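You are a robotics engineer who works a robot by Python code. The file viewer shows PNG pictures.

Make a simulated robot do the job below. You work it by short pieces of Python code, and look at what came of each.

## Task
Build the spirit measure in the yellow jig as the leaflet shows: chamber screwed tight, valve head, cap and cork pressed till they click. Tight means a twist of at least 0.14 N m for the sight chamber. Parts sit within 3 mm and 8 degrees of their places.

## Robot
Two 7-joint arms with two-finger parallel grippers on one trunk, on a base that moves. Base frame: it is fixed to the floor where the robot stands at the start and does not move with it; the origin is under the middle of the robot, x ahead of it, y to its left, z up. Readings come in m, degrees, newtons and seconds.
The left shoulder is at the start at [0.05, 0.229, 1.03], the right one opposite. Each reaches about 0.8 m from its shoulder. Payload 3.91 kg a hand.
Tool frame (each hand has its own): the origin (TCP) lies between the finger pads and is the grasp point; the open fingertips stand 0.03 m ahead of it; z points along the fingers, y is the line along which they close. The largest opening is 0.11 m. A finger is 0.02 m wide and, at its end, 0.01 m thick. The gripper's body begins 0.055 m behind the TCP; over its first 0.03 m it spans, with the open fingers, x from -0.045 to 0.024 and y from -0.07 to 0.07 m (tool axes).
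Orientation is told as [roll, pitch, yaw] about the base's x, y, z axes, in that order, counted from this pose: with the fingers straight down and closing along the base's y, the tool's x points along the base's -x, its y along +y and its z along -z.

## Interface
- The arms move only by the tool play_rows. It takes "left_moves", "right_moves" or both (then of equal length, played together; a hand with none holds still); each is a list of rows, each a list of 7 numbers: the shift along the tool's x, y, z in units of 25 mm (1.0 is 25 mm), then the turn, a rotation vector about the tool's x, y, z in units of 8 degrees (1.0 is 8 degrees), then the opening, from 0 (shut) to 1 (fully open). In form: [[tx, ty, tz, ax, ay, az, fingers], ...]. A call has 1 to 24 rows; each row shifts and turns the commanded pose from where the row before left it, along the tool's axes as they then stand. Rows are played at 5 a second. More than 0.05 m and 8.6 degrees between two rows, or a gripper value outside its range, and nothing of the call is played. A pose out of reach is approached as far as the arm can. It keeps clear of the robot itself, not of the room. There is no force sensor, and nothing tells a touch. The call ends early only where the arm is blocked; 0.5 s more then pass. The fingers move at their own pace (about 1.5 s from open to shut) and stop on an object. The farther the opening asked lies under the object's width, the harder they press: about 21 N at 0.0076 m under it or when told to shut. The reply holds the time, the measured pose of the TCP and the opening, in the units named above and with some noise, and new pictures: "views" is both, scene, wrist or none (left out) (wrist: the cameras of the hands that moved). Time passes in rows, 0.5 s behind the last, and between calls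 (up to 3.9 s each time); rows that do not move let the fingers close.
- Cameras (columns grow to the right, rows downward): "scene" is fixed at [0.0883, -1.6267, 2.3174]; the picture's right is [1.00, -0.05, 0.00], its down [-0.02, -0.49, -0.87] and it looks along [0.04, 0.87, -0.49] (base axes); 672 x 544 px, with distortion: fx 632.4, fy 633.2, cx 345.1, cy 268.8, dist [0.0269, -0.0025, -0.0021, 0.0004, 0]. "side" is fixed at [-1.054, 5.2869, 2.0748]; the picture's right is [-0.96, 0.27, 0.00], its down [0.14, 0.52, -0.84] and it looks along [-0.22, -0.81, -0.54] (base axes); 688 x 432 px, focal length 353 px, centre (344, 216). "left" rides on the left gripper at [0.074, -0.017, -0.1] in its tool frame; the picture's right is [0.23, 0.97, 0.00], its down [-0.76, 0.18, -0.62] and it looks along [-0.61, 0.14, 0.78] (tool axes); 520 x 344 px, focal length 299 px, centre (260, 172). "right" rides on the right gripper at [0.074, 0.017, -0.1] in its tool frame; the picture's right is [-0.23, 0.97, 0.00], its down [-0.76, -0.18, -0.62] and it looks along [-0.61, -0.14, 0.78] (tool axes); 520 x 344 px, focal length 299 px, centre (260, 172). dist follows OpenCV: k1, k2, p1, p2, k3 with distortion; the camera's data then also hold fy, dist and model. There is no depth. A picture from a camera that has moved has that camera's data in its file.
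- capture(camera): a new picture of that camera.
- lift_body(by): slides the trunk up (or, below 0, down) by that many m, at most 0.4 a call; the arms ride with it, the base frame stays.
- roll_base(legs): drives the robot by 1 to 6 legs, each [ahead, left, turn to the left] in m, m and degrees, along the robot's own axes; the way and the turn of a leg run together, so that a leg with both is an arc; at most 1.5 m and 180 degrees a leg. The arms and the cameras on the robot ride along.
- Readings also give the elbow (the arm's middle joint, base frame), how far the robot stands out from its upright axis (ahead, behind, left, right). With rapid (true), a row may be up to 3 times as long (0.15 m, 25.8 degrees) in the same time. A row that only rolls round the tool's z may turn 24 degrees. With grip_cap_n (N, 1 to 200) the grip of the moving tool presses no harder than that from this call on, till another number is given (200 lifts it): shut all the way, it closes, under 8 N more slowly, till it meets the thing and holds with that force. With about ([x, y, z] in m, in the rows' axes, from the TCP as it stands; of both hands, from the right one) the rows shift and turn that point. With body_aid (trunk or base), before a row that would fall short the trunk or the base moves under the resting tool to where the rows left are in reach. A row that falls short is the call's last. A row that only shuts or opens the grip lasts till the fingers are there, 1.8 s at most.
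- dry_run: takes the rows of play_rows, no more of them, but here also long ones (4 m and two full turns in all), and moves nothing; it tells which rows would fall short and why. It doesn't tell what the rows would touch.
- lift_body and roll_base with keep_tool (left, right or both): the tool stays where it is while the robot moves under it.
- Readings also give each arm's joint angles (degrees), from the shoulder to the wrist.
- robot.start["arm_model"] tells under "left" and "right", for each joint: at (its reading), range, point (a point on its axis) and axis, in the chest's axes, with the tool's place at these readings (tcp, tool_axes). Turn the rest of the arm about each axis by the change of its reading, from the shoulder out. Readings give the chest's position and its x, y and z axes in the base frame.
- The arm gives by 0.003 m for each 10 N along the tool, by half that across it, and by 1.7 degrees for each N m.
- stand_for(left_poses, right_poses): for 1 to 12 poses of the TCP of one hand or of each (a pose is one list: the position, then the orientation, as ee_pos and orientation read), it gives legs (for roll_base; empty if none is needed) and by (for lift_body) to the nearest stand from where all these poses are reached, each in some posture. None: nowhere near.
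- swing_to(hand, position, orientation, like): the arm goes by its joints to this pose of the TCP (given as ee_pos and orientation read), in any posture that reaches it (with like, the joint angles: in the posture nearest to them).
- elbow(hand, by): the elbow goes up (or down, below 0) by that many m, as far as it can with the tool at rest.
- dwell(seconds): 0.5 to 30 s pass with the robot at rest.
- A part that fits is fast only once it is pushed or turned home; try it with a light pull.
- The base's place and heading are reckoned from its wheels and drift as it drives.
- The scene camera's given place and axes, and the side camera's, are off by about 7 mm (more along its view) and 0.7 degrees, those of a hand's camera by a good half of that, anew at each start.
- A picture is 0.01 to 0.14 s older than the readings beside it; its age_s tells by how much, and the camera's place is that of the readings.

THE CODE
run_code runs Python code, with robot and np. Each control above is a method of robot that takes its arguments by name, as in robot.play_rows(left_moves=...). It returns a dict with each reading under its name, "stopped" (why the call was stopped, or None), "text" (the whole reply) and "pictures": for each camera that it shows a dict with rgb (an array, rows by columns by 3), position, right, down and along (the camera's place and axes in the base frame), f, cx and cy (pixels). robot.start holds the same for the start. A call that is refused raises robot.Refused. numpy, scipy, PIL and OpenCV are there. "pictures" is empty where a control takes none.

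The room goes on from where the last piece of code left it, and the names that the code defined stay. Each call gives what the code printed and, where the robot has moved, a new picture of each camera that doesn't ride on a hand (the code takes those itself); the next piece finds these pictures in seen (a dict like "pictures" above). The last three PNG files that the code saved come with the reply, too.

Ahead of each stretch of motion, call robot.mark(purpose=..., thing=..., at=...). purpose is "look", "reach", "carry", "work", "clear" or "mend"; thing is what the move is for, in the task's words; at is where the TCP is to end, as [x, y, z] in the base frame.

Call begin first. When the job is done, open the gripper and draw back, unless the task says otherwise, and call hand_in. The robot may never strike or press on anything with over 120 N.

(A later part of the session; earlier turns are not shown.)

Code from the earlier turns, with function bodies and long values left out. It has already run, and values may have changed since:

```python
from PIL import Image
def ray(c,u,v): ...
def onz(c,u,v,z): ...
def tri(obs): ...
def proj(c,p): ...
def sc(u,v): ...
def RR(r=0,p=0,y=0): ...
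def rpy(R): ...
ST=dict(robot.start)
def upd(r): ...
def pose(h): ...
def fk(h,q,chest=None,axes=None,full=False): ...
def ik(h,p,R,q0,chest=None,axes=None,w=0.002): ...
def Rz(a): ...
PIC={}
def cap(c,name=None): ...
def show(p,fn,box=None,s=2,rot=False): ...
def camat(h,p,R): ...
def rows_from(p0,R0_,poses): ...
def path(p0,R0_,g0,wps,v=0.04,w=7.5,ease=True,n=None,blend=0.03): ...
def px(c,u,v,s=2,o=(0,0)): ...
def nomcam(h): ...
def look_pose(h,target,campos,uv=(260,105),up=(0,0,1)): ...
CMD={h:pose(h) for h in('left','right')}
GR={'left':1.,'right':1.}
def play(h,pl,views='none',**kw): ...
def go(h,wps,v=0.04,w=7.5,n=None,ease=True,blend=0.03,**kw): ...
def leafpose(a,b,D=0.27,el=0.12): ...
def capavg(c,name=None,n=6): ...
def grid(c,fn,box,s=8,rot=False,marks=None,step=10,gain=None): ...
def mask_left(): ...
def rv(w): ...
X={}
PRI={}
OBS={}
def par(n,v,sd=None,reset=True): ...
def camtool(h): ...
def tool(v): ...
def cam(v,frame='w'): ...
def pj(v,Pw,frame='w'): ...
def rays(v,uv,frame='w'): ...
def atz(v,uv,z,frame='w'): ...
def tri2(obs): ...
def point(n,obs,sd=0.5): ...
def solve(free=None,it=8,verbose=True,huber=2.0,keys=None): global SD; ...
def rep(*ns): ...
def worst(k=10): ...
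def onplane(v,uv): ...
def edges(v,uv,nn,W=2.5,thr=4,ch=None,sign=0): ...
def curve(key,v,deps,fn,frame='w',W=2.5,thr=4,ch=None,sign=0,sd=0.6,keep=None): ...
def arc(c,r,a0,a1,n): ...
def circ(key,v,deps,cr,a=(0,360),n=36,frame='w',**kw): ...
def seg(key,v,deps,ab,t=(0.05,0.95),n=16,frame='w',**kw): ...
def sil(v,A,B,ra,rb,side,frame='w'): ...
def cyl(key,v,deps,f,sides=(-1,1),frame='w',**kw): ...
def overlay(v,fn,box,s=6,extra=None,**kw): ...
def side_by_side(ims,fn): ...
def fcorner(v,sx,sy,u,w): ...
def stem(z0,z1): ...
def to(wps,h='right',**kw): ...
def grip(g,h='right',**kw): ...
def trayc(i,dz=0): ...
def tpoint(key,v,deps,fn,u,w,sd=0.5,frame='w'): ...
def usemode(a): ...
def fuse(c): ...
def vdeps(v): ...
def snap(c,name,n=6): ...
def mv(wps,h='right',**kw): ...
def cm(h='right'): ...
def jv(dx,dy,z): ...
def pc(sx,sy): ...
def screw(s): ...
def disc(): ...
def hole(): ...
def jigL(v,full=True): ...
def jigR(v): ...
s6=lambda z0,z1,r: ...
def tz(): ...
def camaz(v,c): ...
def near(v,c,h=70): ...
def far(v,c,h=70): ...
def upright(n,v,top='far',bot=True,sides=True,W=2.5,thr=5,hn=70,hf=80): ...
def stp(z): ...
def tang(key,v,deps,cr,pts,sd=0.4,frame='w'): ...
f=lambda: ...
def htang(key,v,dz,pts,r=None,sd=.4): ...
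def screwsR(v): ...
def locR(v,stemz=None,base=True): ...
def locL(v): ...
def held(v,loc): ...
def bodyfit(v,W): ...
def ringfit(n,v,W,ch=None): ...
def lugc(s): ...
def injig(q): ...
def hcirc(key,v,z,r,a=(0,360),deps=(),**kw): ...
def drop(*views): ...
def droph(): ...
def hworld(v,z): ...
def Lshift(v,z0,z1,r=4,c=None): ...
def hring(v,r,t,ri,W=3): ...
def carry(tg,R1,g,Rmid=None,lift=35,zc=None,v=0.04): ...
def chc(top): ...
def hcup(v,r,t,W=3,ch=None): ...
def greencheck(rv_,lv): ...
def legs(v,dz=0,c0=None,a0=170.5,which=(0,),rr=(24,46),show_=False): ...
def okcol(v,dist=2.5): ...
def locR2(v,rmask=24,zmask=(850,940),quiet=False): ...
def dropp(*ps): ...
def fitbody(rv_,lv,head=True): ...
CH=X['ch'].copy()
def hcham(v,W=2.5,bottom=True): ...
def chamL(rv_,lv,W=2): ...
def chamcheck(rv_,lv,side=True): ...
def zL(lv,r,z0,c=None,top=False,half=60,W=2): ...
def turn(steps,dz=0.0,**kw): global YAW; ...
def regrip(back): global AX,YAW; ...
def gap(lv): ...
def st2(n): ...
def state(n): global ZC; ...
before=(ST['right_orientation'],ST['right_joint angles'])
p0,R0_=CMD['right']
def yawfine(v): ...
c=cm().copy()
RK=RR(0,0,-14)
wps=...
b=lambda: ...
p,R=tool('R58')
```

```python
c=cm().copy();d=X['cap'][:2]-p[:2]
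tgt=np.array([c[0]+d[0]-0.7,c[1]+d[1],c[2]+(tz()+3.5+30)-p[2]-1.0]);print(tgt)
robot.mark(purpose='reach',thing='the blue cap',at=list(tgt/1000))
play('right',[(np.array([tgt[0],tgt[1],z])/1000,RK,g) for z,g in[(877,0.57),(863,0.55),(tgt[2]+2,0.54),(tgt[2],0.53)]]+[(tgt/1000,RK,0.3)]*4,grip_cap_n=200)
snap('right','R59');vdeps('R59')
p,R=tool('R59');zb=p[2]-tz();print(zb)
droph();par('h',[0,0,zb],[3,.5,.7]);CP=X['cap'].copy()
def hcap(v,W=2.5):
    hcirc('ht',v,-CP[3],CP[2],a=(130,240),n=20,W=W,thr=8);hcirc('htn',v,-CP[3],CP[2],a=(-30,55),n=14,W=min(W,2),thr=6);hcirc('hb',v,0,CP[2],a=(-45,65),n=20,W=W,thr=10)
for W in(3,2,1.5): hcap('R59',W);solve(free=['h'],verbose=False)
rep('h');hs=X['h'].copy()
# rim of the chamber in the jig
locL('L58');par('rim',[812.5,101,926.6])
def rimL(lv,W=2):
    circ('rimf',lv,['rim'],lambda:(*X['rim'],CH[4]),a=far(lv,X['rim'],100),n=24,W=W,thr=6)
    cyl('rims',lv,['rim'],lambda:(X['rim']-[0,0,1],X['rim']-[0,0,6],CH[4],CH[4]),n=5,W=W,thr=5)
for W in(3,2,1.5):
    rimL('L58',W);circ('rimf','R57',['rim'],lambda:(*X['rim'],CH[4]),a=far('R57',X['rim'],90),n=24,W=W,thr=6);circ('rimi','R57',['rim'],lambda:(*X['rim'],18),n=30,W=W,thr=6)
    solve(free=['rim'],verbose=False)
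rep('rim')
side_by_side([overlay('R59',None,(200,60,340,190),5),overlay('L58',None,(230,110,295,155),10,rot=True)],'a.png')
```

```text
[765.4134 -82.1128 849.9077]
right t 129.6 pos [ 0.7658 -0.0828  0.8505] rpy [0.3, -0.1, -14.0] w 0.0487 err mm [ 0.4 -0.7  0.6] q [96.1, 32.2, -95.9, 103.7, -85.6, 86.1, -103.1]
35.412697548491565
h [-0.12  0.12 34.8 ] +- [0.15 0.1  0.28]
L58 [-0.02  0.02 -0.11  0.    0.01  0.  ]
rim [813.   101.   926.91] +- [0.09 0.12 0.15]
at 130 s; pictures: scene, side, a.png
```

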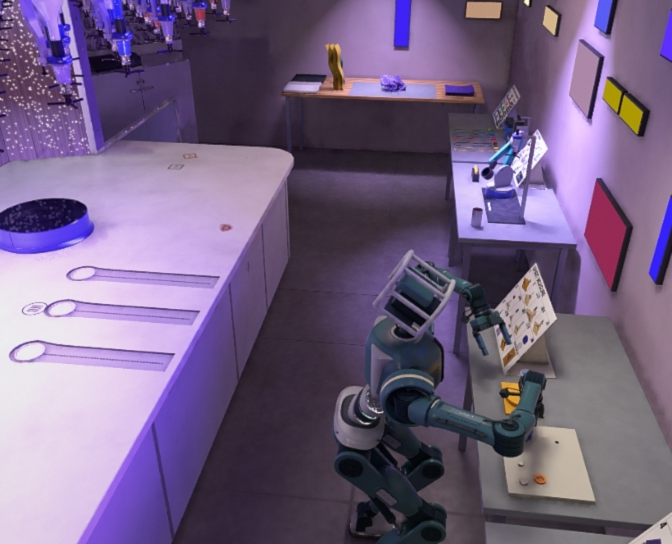

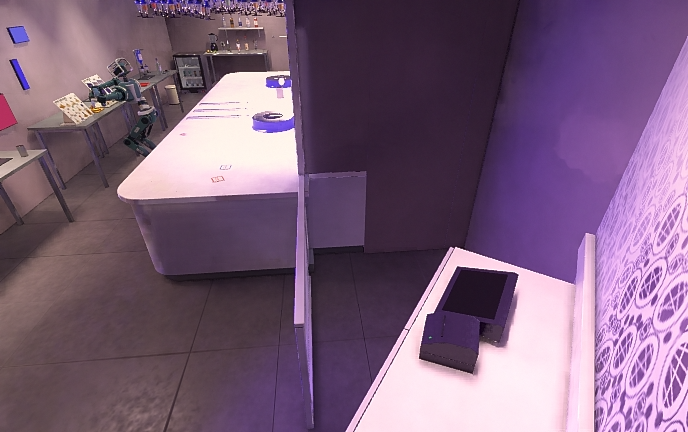

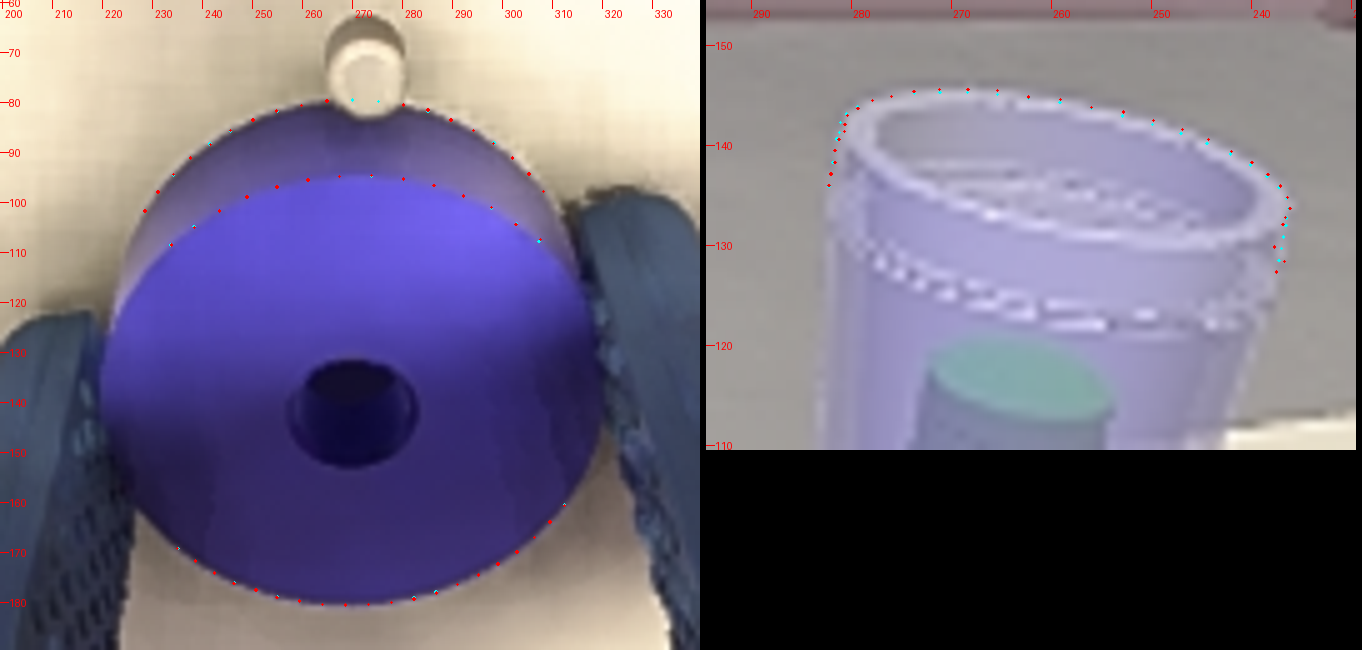

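```python
BI=np.array([1.3,0.5,0.5]);G=0.3
tg=X['rim']+[0,0,5]-RK@hs-BI;print(tg)
c=cm().copy()
robot.mark(purpose='carry',thing='the blue cap',at=[0.813,0.101,0.955])
mv([(c+[0,0,45],RK,G),(c+[10,45,105],RK,G),(tg+[-12,-50,16],RK,G),(tg+[0,0,9],RK,G),(tg,RK,G)],v=0.035,blend=0.02)
snap('right','R60');snap('left','L60')
def capL(rv_,lv,W=2):
    circ('hbl',lv,['h'],lambda:(*hworld(rv_,0),CP[2]),a=(115,215),n=16,W=W,thr=10)
    circ('htl',lv,['h'],lambda:(*hworld(rv_,-CP[3]),CP[2]),a=(120,200),n=10,W=min(W,1.5),thr=10)
def capcheck(rv_,lv,new=True):
    if new: snap('right',rv_);snap('left',lv)
    locR2(rv_,30,(850,950));locL(lv)
    h0=X['h'].copy();droph();par('h',h0,[.7,.3,1.5])
    for W in(2.5,2,1.5): hcap(rv_,W);capL(rv_,lv,W);solve(free=['h'],verbose=False)
    b=hworld(rv_,0);print('in hand',X['h'].round(2),'bottom',b.round(2),'rim',X['rim'].round(2))
    side_by_side([overlay(rv_,None,(200,40,340,195),5),overlay(lv,None,(215,65,305,185),8,rot=True)],'a.png')
    return b
b=capcheck('R60','L60',False)
print('side: cap',Lshift('L60',b[2]+1,b[2]+4,CP[2],X['rim']),'chamber',Lshift('L60',921,925,CH[4],X['rim']))
```

```text
[811.5522 100.4051 966.2029]
right t 132.1 pos [0.8119 0.1001 0.9652] rpy [0.3, -0.1, -14.0] w 0.0487 err mm [ 0.3 -0.3 -1. ] q [106.4, -3.5, -88.9, 67.0, -74.8, 96.2, -102.6]
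R60 tool [812.37  98.19 966.1 ] [  0.09  -0.14 -14.04] rel cmd [ 0.81 -2.21 -0.11] sd [0.21 0.21 0.21] rms [0.2, 0.2, 0.1, 0.2, 0.2, 0.2]
L60 [-0.01 -0.03 -0.08  0.    0.01  0.  ]
in hand [-0.16  0.05 34.98] bottom [812.63  98.23 931.12] rim [813.   101.   926.91]
side: cap (array([-1.71, 24.88]), array([0.78, 0.63])) chamber (array([-0.74, 19.98]), array([0.78, 0.63]))
at 132 s; pictures: scene, side, a.png
```

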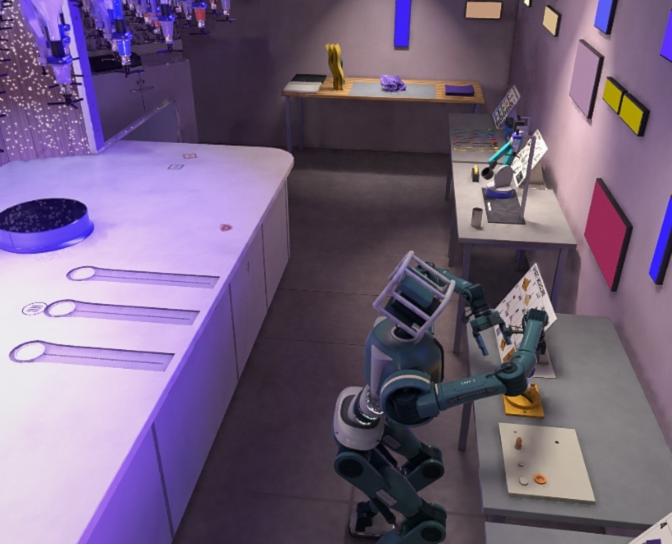

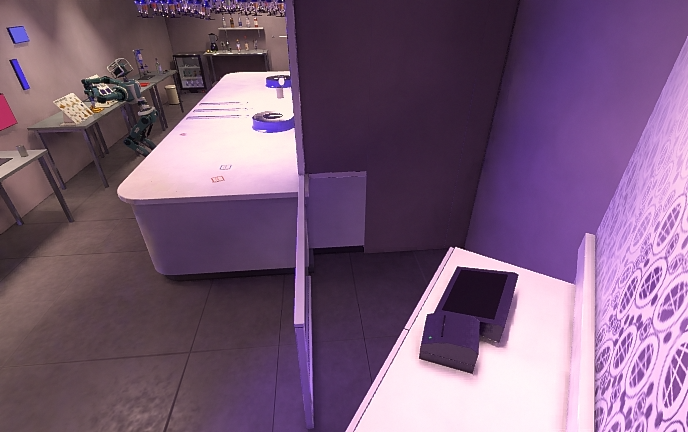

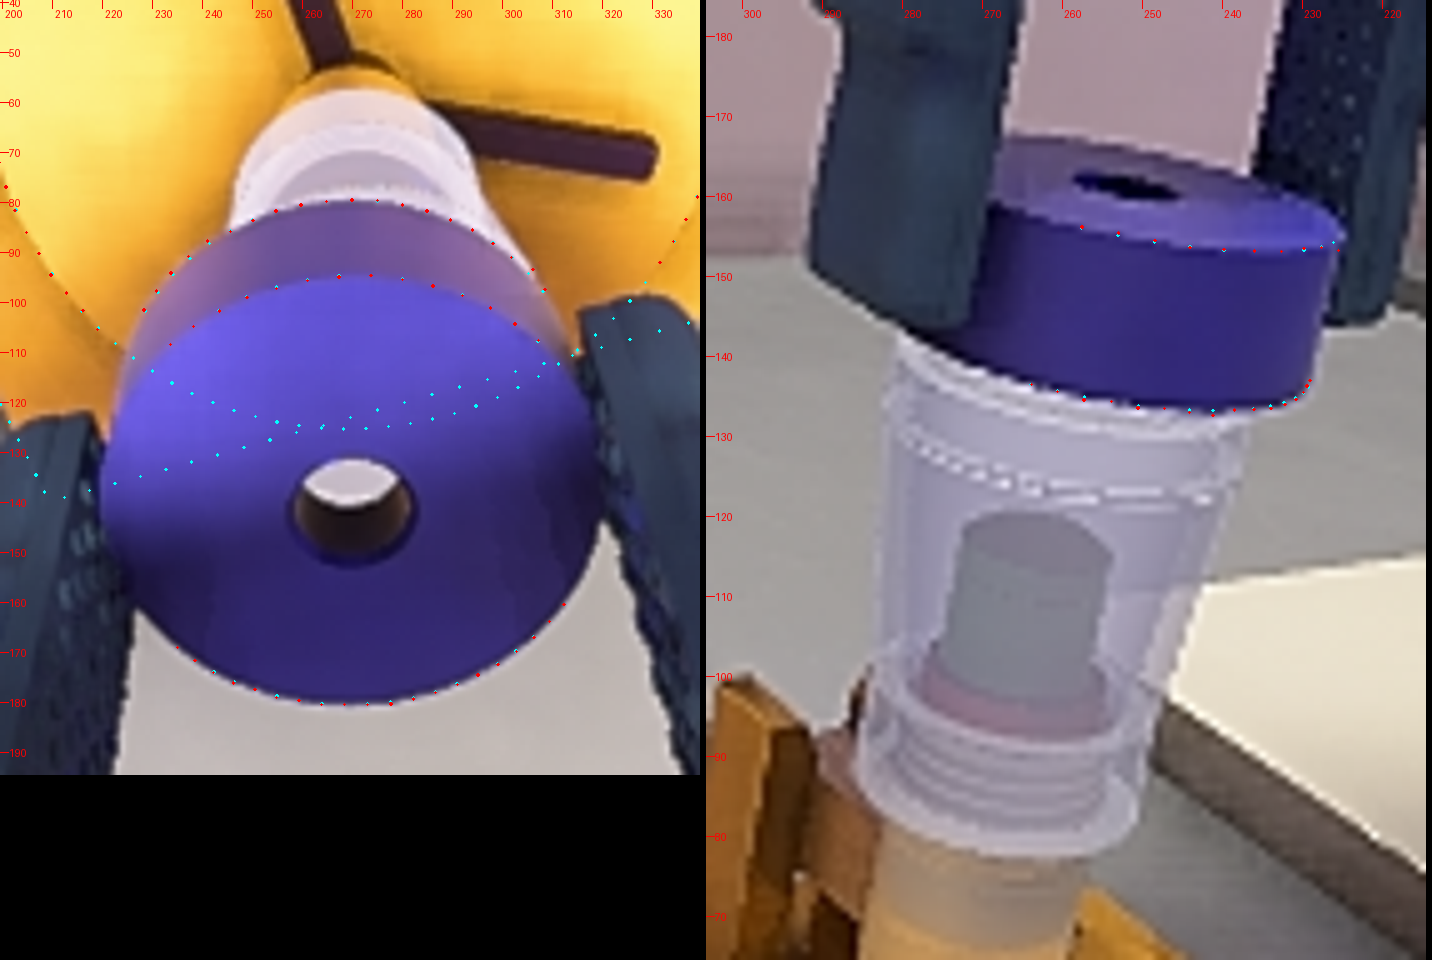

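```python
par('cb',[813,101,875.4])
for W in(2.5,1.5):
    circ('cbr','R60',['cb'],lambda:(*X['cb'],CH[2]),a=near('R60',X['cb'],70),n=20,W=W,thr=8)
    circ('cbl','L60',['cb'],lambda:(*X['cb'],CH[2]),a=near('L60',X['cb'],75),n=20,W=W,thr=8)
    solve(free=['cb'],verbose=False)
rep('cb');dropp('cb')
aim=(X['rim'][:2]*2+X['cb'][:2])/3
c=cm().copy();d=np.r_[aim-b[:2],0];print(d)
play('right',[((c+d*k*0.9+[0,0,z])/1000,RK,G) for k,z in[(.7,-1),(1,-2.5)]])
b=capcheck('R61','L61')
```

```text
cb [812.75 101.05 875.57] +- [0.16 0.17 0.24]
[0.2862 2.7797 0.    ]
right t 132.8 pos [0.8132 0.1013 0.9641] rpy [0.3, -0.1, -14.0] w 0.0487 err mm [ 1.4 -1.6  0.4] q [106.3, -3.8, -89.0, 67.0, -74.9, 96.1, -102.4]
R61 tool [811.93 100.74 964.35] [  0.17  -0.11 -13.99] rel cmd [ 0.12 -2.17  0.65] sd [0.21 0.2  0.21] rms [0.2, 0.1, 0.1, 0.3, 0.2, 0.2]
L61 [ 0.01  0.06 -0.09  0.01  0.01  0.01]
in hand [-0.19  0.04 35.1 ] bottom [812.21 100.81 929.25] rim [813.   101.   926.91]
at 133 s; pictures: scene, side, a.png
```

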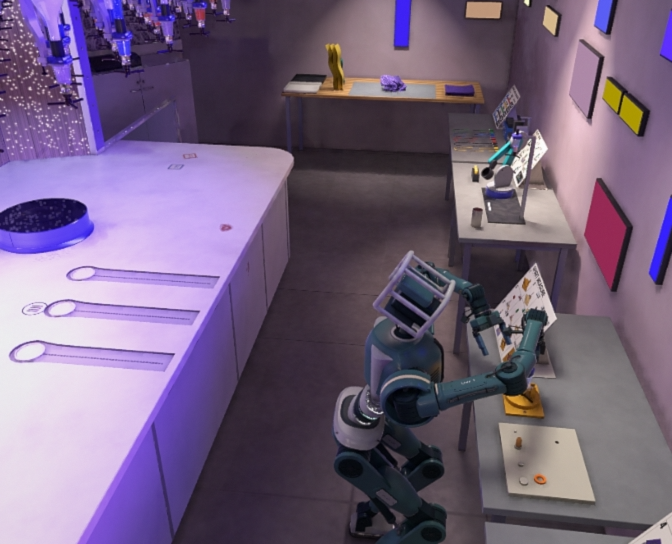

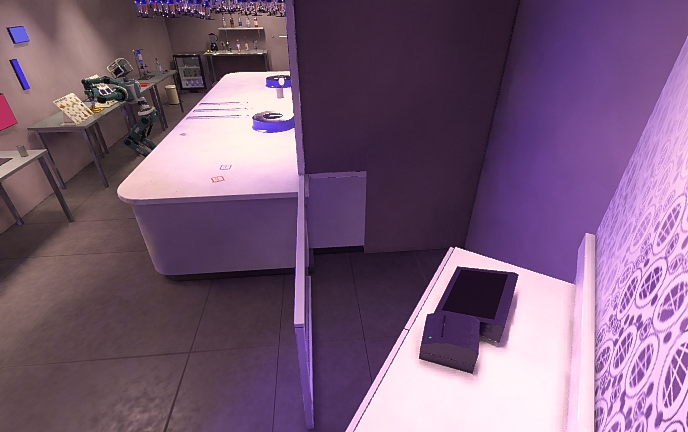

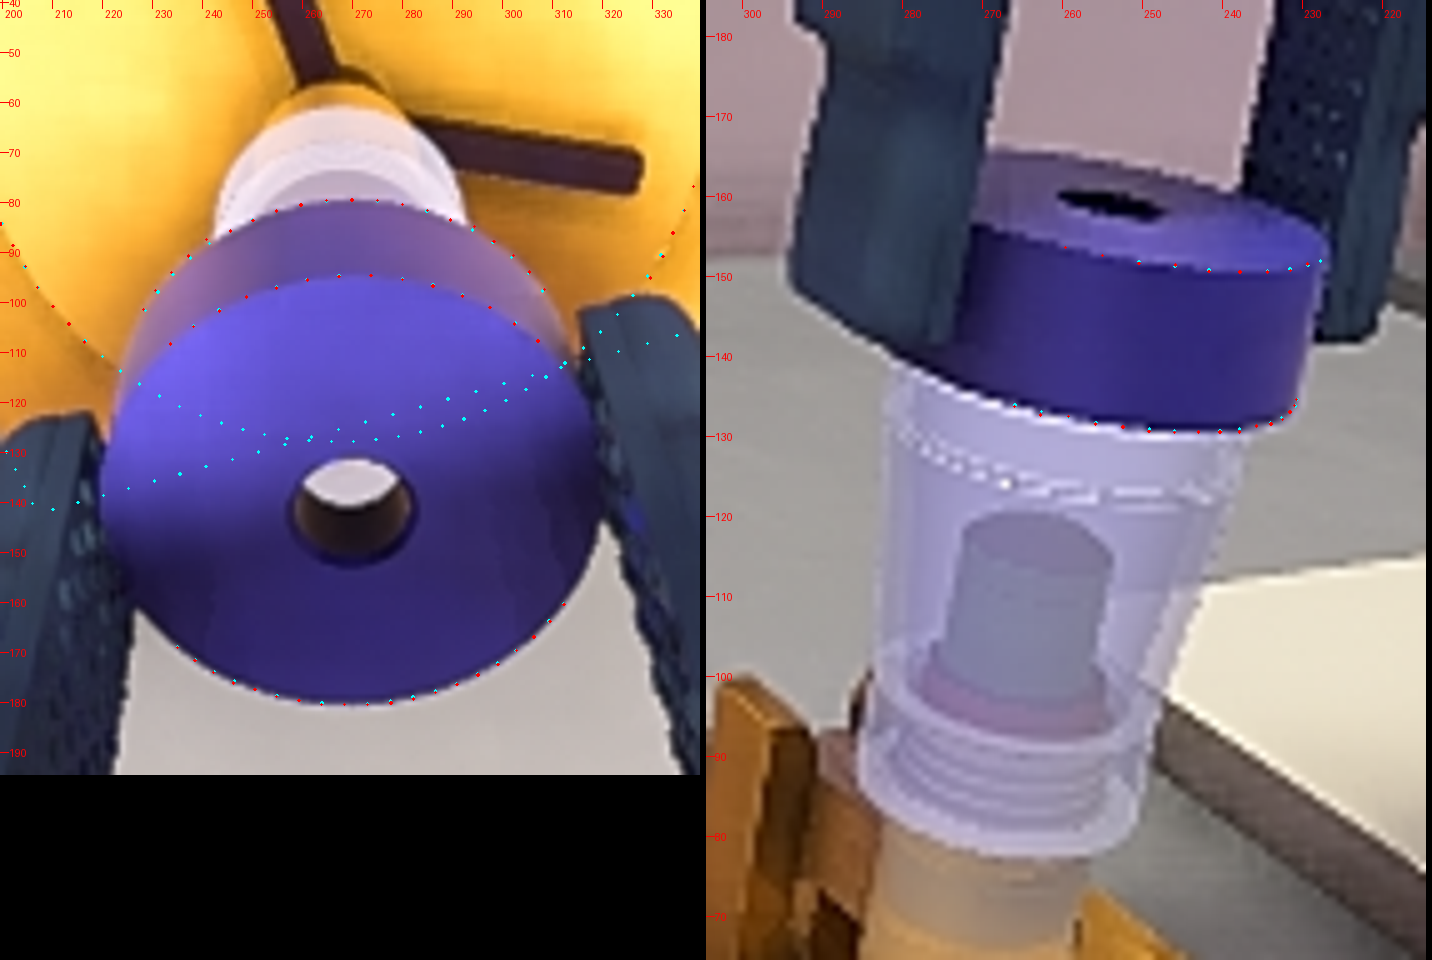

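```python
import inspect
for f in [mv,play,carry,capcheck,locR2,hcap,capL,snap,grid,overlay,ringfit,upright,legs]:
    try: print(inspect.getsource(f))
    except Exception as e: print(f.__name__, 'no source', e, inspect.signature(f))
print(cm(), GR, list(PIC.keys()))
```

```text
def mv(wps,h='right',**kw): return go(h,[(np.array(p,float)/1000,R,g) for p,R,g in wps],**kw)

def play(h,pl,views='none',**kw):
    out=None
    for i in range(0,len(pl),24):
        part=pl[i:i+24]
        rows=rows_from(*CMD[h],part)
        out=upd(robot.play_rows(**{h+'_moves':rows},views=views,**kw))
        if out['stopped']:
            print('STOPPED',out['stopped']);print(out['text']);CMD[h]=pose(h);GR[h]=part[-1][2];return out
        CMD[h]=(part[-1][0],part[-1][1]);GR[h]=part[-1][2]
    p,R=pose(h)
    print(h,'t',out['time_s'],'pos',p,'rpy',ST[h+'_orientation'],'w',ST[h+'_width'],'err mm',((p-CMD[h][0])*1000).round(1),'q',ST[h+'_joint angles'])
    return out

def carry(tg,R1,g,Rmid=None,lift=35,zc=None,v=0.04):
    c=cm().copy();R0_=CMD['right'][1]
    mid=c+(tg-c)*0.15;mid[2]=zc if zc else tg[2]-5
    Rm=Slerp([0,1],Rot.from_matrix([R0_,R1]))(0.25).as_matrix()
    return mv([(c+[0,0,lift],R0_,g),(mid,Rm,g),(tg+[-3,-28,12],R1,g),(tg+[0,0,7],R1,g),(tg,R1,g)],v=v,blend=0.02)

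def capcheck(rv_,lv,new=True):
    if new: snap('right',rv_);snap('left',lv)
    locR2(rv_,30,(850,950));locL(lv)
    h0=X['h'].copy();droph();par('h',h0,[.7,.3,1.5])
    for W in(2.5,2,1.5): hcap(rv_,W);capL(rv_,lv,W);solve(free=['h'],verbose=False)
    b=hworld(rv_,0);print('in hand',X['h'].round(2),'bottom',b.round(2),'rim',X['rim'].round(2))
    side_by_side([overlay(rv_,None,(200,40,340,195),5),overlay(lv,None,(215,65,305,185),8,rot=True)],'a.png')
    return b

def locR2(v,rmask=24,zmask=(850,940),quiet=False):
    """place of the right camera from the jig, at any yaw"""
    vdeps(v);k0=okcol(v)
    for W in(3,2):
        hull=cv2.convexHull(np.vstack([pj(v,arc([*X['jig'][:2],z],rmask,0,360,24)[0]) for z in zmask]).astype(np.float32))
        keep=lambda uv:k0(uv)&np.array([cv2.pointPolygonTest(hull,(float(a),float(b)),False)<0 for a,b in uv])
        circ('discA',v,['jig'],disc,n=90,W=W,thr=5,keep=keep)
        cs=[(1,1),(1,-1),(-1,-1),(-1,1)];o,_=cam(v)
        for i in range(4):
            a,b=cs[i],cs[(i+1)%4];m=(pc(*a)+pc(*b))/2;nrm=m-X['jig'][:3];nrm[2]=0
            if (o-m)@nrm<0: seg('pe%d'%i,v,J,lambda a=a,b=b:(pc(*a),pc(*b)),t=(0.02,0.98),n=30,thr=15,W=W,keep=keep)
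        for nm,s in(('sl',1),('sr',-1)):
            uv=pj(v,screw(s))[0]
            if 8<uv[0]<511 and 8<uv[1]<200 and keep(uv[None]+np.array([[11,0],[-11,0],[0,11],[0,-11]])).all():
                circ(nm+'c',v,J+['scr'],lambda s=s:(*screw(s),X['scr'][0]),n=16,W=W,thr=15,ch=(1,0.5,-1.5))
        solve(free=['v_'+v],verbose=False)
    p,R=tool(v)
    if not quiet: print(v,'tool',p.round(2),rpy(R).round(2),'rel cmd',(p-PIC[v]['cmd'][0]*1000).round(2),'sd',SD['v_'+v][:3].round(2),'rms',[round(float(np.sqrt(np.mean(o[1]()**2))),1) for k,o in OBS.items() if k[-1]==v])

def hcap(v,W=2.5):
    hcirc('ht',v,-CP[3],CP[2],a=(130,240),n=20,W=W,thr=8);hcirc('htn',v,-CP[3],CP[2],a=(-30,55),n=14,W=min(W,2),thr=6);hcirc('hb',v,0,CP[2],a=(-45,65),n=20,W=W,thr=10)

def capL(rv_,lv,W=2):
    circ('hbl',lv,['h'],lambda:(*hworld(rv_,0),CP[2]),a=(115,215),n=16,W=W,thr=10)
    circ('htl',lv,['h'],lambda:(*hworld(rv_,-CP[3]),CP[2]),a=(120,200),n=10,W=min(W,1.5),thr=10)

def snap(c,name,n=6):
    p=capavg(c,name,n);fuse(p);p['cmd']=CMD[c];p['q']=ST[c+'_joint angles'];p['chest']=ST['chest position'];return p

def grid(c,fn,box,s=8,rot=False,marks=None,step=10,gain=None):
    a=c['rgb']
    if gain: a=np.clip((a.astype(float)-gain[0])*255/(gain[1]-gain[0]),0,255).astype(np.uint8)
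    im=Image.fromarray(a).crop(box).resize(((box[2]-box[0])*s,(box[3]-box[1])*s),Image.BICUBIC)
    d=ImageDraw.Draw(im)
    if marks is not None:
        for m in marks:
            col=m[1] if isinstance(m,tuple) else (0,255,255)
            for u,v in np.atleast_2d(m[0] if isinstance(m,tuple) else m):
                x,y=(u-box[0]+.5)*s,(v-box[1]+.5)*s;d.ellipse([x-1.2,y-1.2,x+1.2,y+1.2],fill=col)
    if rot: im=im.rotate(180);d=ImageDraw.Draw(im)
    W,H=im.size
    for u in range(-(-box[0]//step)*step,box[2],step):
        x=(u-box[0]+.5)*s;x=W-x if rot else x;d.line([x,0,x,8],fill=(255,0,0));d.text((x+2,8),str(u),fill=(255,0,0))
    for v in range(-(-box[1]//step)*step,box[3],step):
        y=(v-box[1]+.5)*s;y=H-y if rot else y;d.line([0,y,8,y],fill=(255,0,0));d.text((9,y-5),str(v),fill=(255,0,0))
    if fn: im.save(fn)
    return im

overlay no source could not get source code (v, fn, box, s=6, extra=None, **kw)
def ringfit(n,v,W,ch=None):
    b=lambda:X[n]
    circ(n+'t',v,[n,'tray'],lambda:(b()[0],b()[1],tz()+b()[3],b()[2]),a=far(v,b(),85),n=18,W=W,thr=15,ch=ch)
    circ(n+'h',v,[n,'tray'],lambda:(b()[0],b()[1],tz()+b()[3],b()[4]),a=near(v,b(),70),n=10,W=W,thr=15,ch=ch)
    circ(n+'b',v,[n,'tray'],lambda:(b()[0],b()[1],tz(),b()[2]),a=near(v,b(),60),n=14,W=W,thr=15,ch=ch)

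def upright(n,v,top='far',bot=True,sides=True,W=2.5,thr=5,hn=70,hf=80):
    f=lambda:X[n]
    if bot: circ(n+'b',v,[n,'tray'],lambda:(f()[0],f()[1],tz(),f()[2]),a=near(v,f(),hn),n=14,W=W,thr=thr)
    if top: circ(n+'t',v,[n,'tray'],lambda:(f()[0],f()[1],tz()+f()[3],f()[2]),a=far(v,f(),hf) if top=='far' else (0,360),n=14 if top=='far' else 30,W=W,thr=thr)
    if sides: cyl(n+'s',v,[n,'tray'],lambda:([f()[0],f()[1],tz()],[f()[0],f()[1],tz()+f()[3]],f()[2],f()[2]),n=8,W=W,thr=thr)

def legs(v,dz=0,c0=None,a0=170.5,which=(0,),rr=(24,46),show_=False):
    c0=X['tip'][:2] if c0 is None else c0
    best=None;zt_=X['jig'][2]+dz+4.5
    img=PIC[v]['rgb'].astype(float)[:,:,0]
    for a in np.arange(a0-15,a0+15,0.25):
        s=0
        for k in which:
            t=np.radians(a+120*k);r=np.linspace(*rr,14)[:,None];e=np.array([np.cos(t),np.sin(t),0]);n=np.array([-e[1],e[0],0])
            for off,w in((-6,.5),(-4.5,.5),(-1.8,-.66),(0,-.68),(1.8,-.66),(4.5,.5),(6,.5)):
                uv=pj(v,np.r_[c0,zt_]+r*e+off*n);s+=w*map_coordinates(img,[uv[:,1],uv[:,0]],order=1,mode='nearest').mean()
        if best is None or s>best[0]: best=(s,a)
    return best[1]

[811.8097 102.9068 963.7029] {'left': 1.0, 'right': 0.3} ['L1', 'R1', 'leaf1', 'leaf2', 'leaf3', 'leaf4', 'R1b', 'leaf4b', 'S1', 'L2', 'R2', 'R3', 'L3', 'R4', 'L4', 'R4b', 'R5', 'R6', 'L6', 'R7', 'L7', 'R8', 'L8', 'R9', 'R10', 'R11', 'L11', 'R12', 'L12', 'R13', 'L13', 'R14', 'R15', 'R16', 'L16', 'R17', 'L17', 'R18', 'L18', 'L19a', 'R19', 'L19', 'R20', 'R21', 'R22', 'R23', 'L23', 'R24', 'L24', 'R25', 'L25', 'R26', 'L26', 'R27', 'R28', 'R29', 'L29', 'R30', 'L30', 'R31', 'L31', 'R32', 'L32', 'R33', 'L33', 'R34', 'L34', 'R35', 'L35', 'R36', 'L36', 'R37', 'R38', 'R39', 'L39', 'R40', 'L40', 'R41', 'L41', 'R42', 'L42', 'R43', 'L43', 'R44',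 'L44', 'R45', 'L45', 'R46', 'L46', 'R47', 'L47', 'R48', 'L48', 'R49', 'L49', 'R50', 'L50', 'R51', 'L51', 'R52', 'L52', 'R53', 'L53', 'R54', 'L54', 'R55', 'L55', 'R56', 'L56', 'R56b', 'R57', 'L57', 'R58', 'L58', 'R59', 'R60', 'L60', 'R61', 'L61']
at 133 s; pictures: none, as the robot has not moved
```

```python
for k in ['leaf1','leaf2','leaf3','leaf4','leaf4b']: print(k,PIC[k]['rgb'].shape)
Image.fromarray(PIC['leaf4b']['rgb']).resize((1560,1032),Image.BICUBIC).save('b.png')
side_by_side([Image.fromarray(PIC['R61']['rgb']).resize((1040,688)),Image.fromarray(PIC['L61']['rgb']).rotate(180).resize((1040,688))],'a.png')
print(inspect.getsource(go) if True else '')
```

```text
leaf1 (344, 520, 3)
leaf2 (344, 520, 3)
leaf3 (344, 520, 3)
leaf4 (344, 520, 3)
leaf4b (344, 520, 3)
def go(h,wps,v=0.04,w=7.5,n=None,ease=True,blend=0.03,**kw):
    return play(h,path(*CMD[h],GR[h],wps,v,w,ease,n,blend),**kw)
at 133 s; pictures: b.png
```

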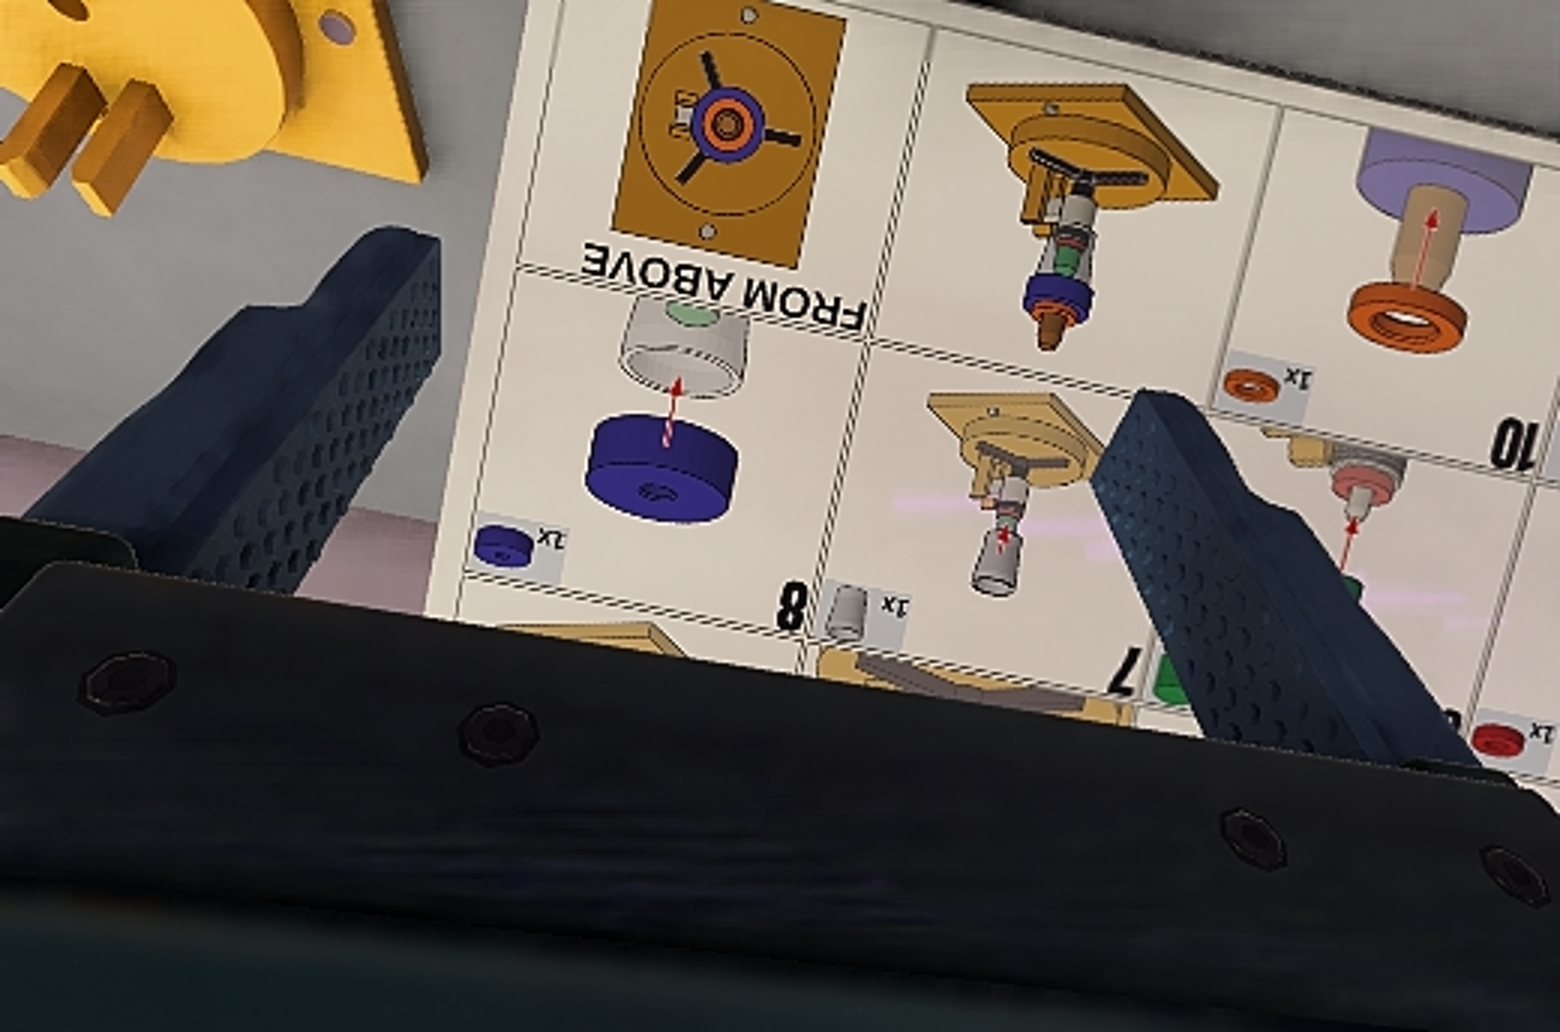

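View a.png

```text
The path a.png is not an absolute path, it should start with `/`. Maybe you meant /a.png?
```

```python
side_by_side([Image.fromarray(PIC['R61']['rgb']).resize((780,516)),Image.fromarray(PIC['L61']['rgb']).rotate(180).resize((780,516))],'c.png')
b=capcheck('R61','L61',new=False)
```

```text
R61 tool [811.92 100.74 964.36] [  0.18  -0.11 -13.99] rel cmd [ 0.11 -2.17  0.66] sd [0.21 0.2  0.21] rms [0.2, 0.1, 0.1, 0.3, 0.2, 0.2, 0.3, 0.2, 0.6]
L61 [ 0.01  0.07 -0.04  0.01  0.01  0.01]
in hand [-0.18  0.04 35.06] bottom [812.2  100.82 929.3 ] rim [813.   101.   926.91]
at 133 s; pictures: c.png, a.png
```

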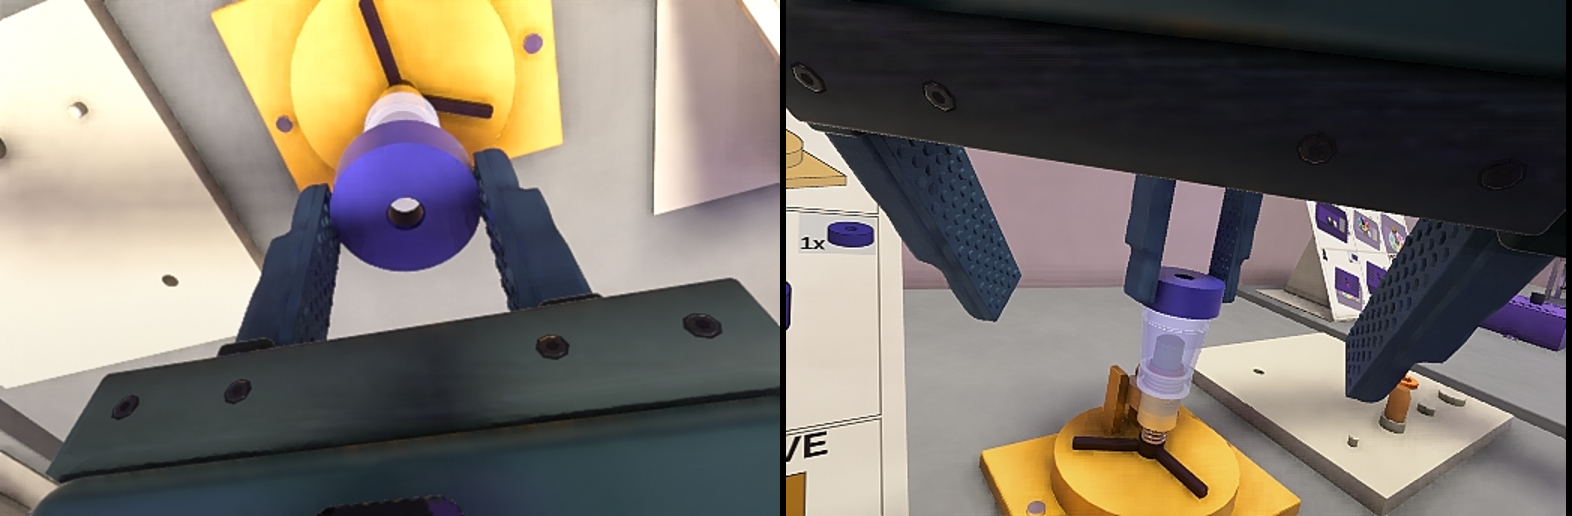

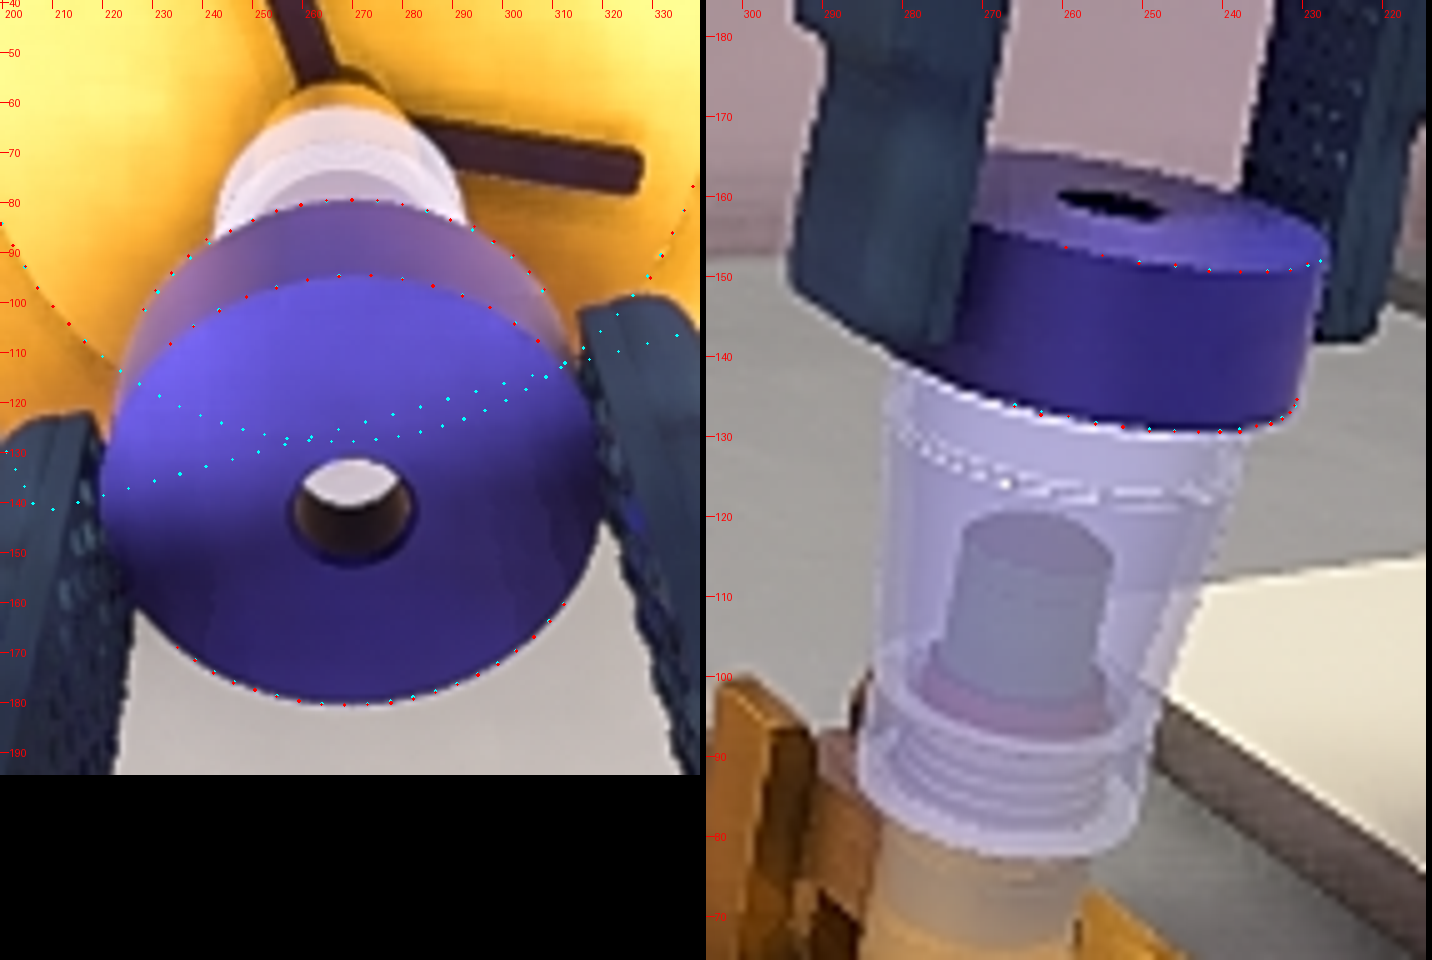

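```python
c=cm().copy()
tg=c+[0.75,0.2,-8.0]
robot.mark(purpose='work',thing='cap',at=list(tg/1000))
mv([(c+[0.75,0.2,-1.0],RK,G),(tg,RK,G)],v=0.0022,blend=0.0005)
b=capcheck('R62','L62')
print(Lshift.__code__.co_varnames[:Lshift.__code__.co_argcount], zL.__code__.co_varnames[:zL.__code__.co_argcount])
```

```text
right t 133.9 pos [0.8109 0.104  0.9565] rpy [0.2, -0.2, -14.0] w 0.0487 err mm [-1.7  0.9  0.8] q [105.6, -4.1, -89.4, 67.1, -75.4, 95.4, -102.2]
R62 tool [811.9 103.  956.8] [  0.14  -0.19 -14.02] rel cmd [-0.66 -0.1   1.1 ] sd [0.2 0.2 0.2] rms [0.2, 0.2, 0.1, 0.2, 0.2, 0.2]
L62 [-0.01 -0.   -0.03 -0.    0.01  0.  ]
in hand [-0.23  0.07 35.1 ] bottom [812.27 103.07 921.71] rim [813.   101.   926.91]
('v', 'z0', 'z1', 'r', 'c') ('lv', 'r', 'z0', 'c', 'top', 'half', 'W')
at 134 s; pictures: scene, side, a.png
```

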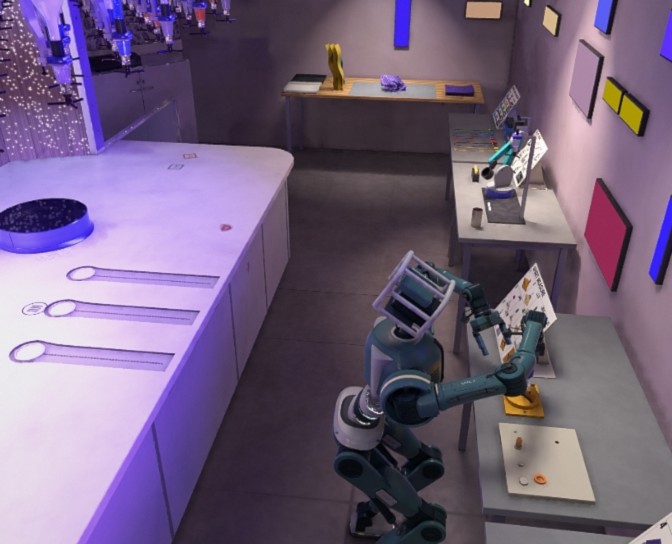

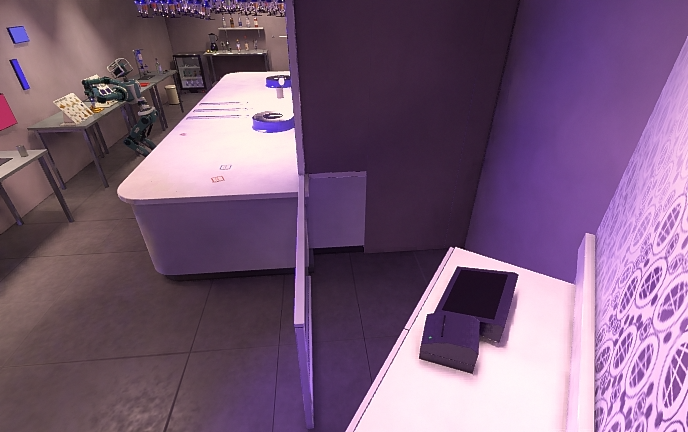

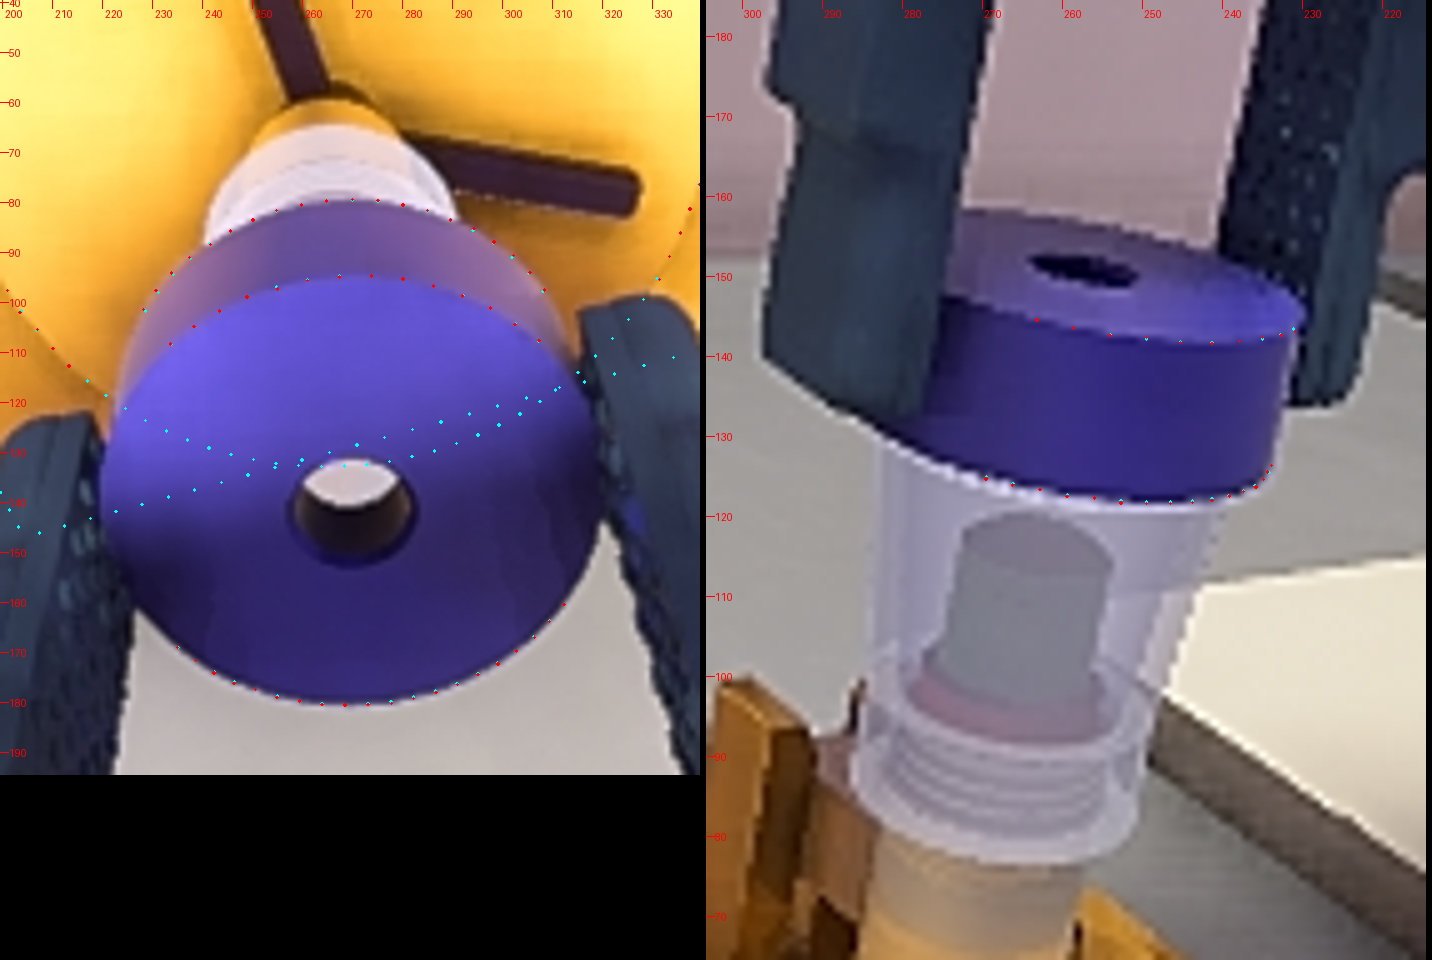

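```python
side_by_side([grid(PIC[v],None,(225,35,305,170),7,rot=True) for v in('L61','L62')],'a.png')
print([k for k in X if not k.startswith('v_')])
```

```text
['he_left', 'he_right', 'armoff', 'p_hole', 'p_jfr', 'p_jfl', 'p_sl', 'p_sr', 'p_red', 'p_body', 'p_or', 'p_green', 'p_cap', 'p_tfr', 'p_cork', 'p_ch', 'p_tip', 'plane', 'fing', 'p_tfl', 'sp', 'tray', 'jig', 'plate', 'sp6', 'spr', 'd1', 'd2', 'st', 'h', 'scr', 'hzb', 'body', 'lug', 'red', 'stl', 'ls', 'bj', 'tip', 'gr', 'ch', 'hd', 'chi', 'lz', 'cap', 'rim', 'cb']
at 134 s; pictures: a.png
```

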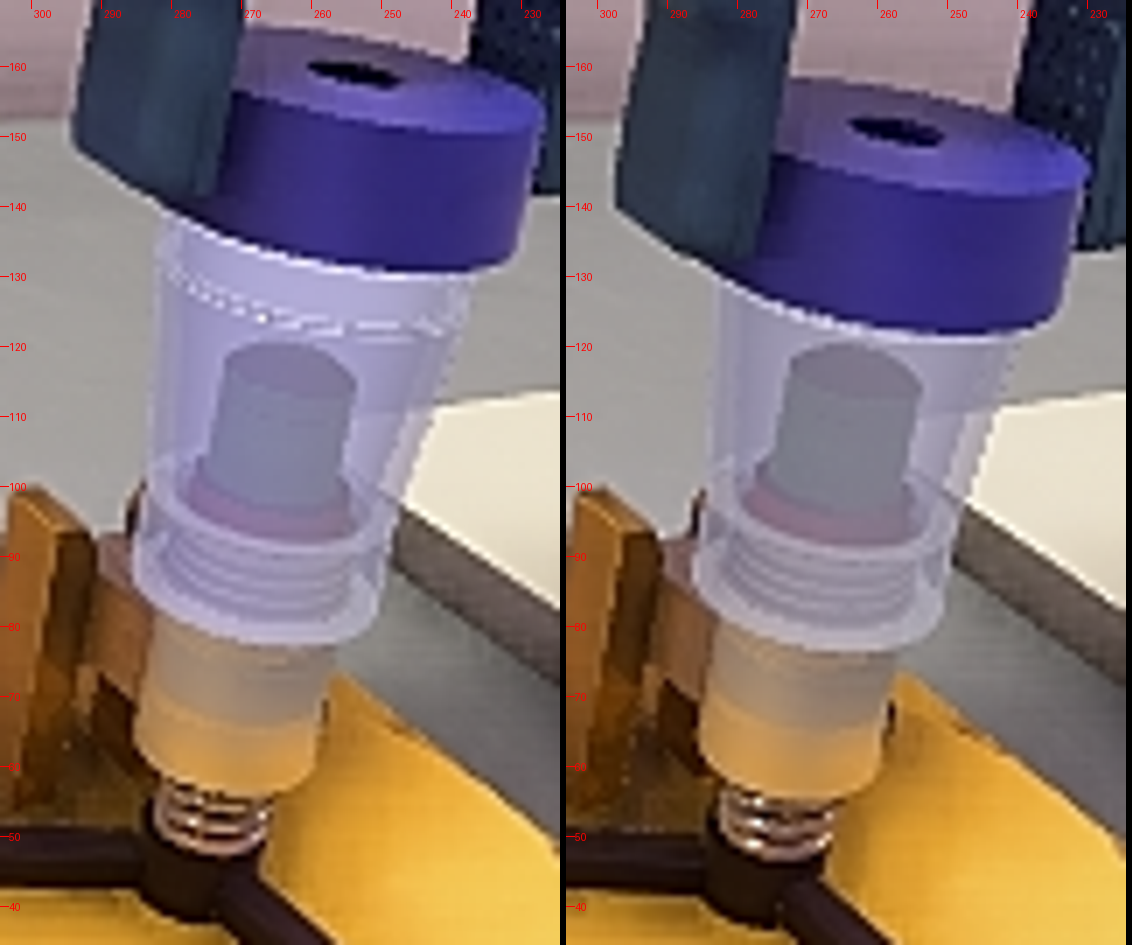

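```python
def stackz(lv):
    a=zL(lv,X['body'][2] if False else 12.0,848,c=X['jig'][:2]) if False else None
    return a
print('body',X['body'],'ch',X['ch'],'bj',X['bj'],'tip',X['tip'],'cb',X['cb'],'hd',X['hd'],'sp',X['sp'])
c=cm().copy()
tg=c+[1.0,-0.9,-5.0]
robot.mark(purpose='work',thing='cap',at=list(tg/1000))
mv([(tg,RK,G)],v=0.0018,blend=0.0005)
b=capcheck('R63','L63')
side_by_side([grid(PIC[v],None,(225,35,305,170),7,rot=True) for v in('L62','L63')],'b.png')
```

```text
body [ 766.0959 -194.8199   12.5442   33.4992    4.553 ] ch [ 840.183  -241.5992   16.8622   51.5085   20.8501] bj [814.0352 102.0492 884.843 ] tip [812.9881 102.1303 901.7125] cb [812.7484 101.0527 875.5711] hd [814.0869 101.9069 890.5816] sp [ 862.991  -118.9773    3.9964  826.211     8.8372]
right t 135.2 pos [0.814  0.1028 0.9555] rpy [0.4, -0.1, -14.0] w 0.0487 err mm [0.4 0.6 4.8] q [105.5, -3.9, -89.4, 66.9, -75.6, 95.2, -102.6]
R63 tool [813.57 101.84 956.17] [  0.34  -0.09 -14.  ] rel cmd [ 0.01 -0.37  5.46] sd [0.2 0.2 0.2] rms [0.2, 0.2, 0.1, 0.2, 0.2, 0.2]
L63 [-0.13 -0.05 -0.04 -0.01  0.01 -0.  ]
in hand [-0.21  0.06 35.08] bottom [813.89 102.03 921.09] rim [813.   101.   926.91]
at 135 s; pictures: scene, side, a.png, b.png
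```

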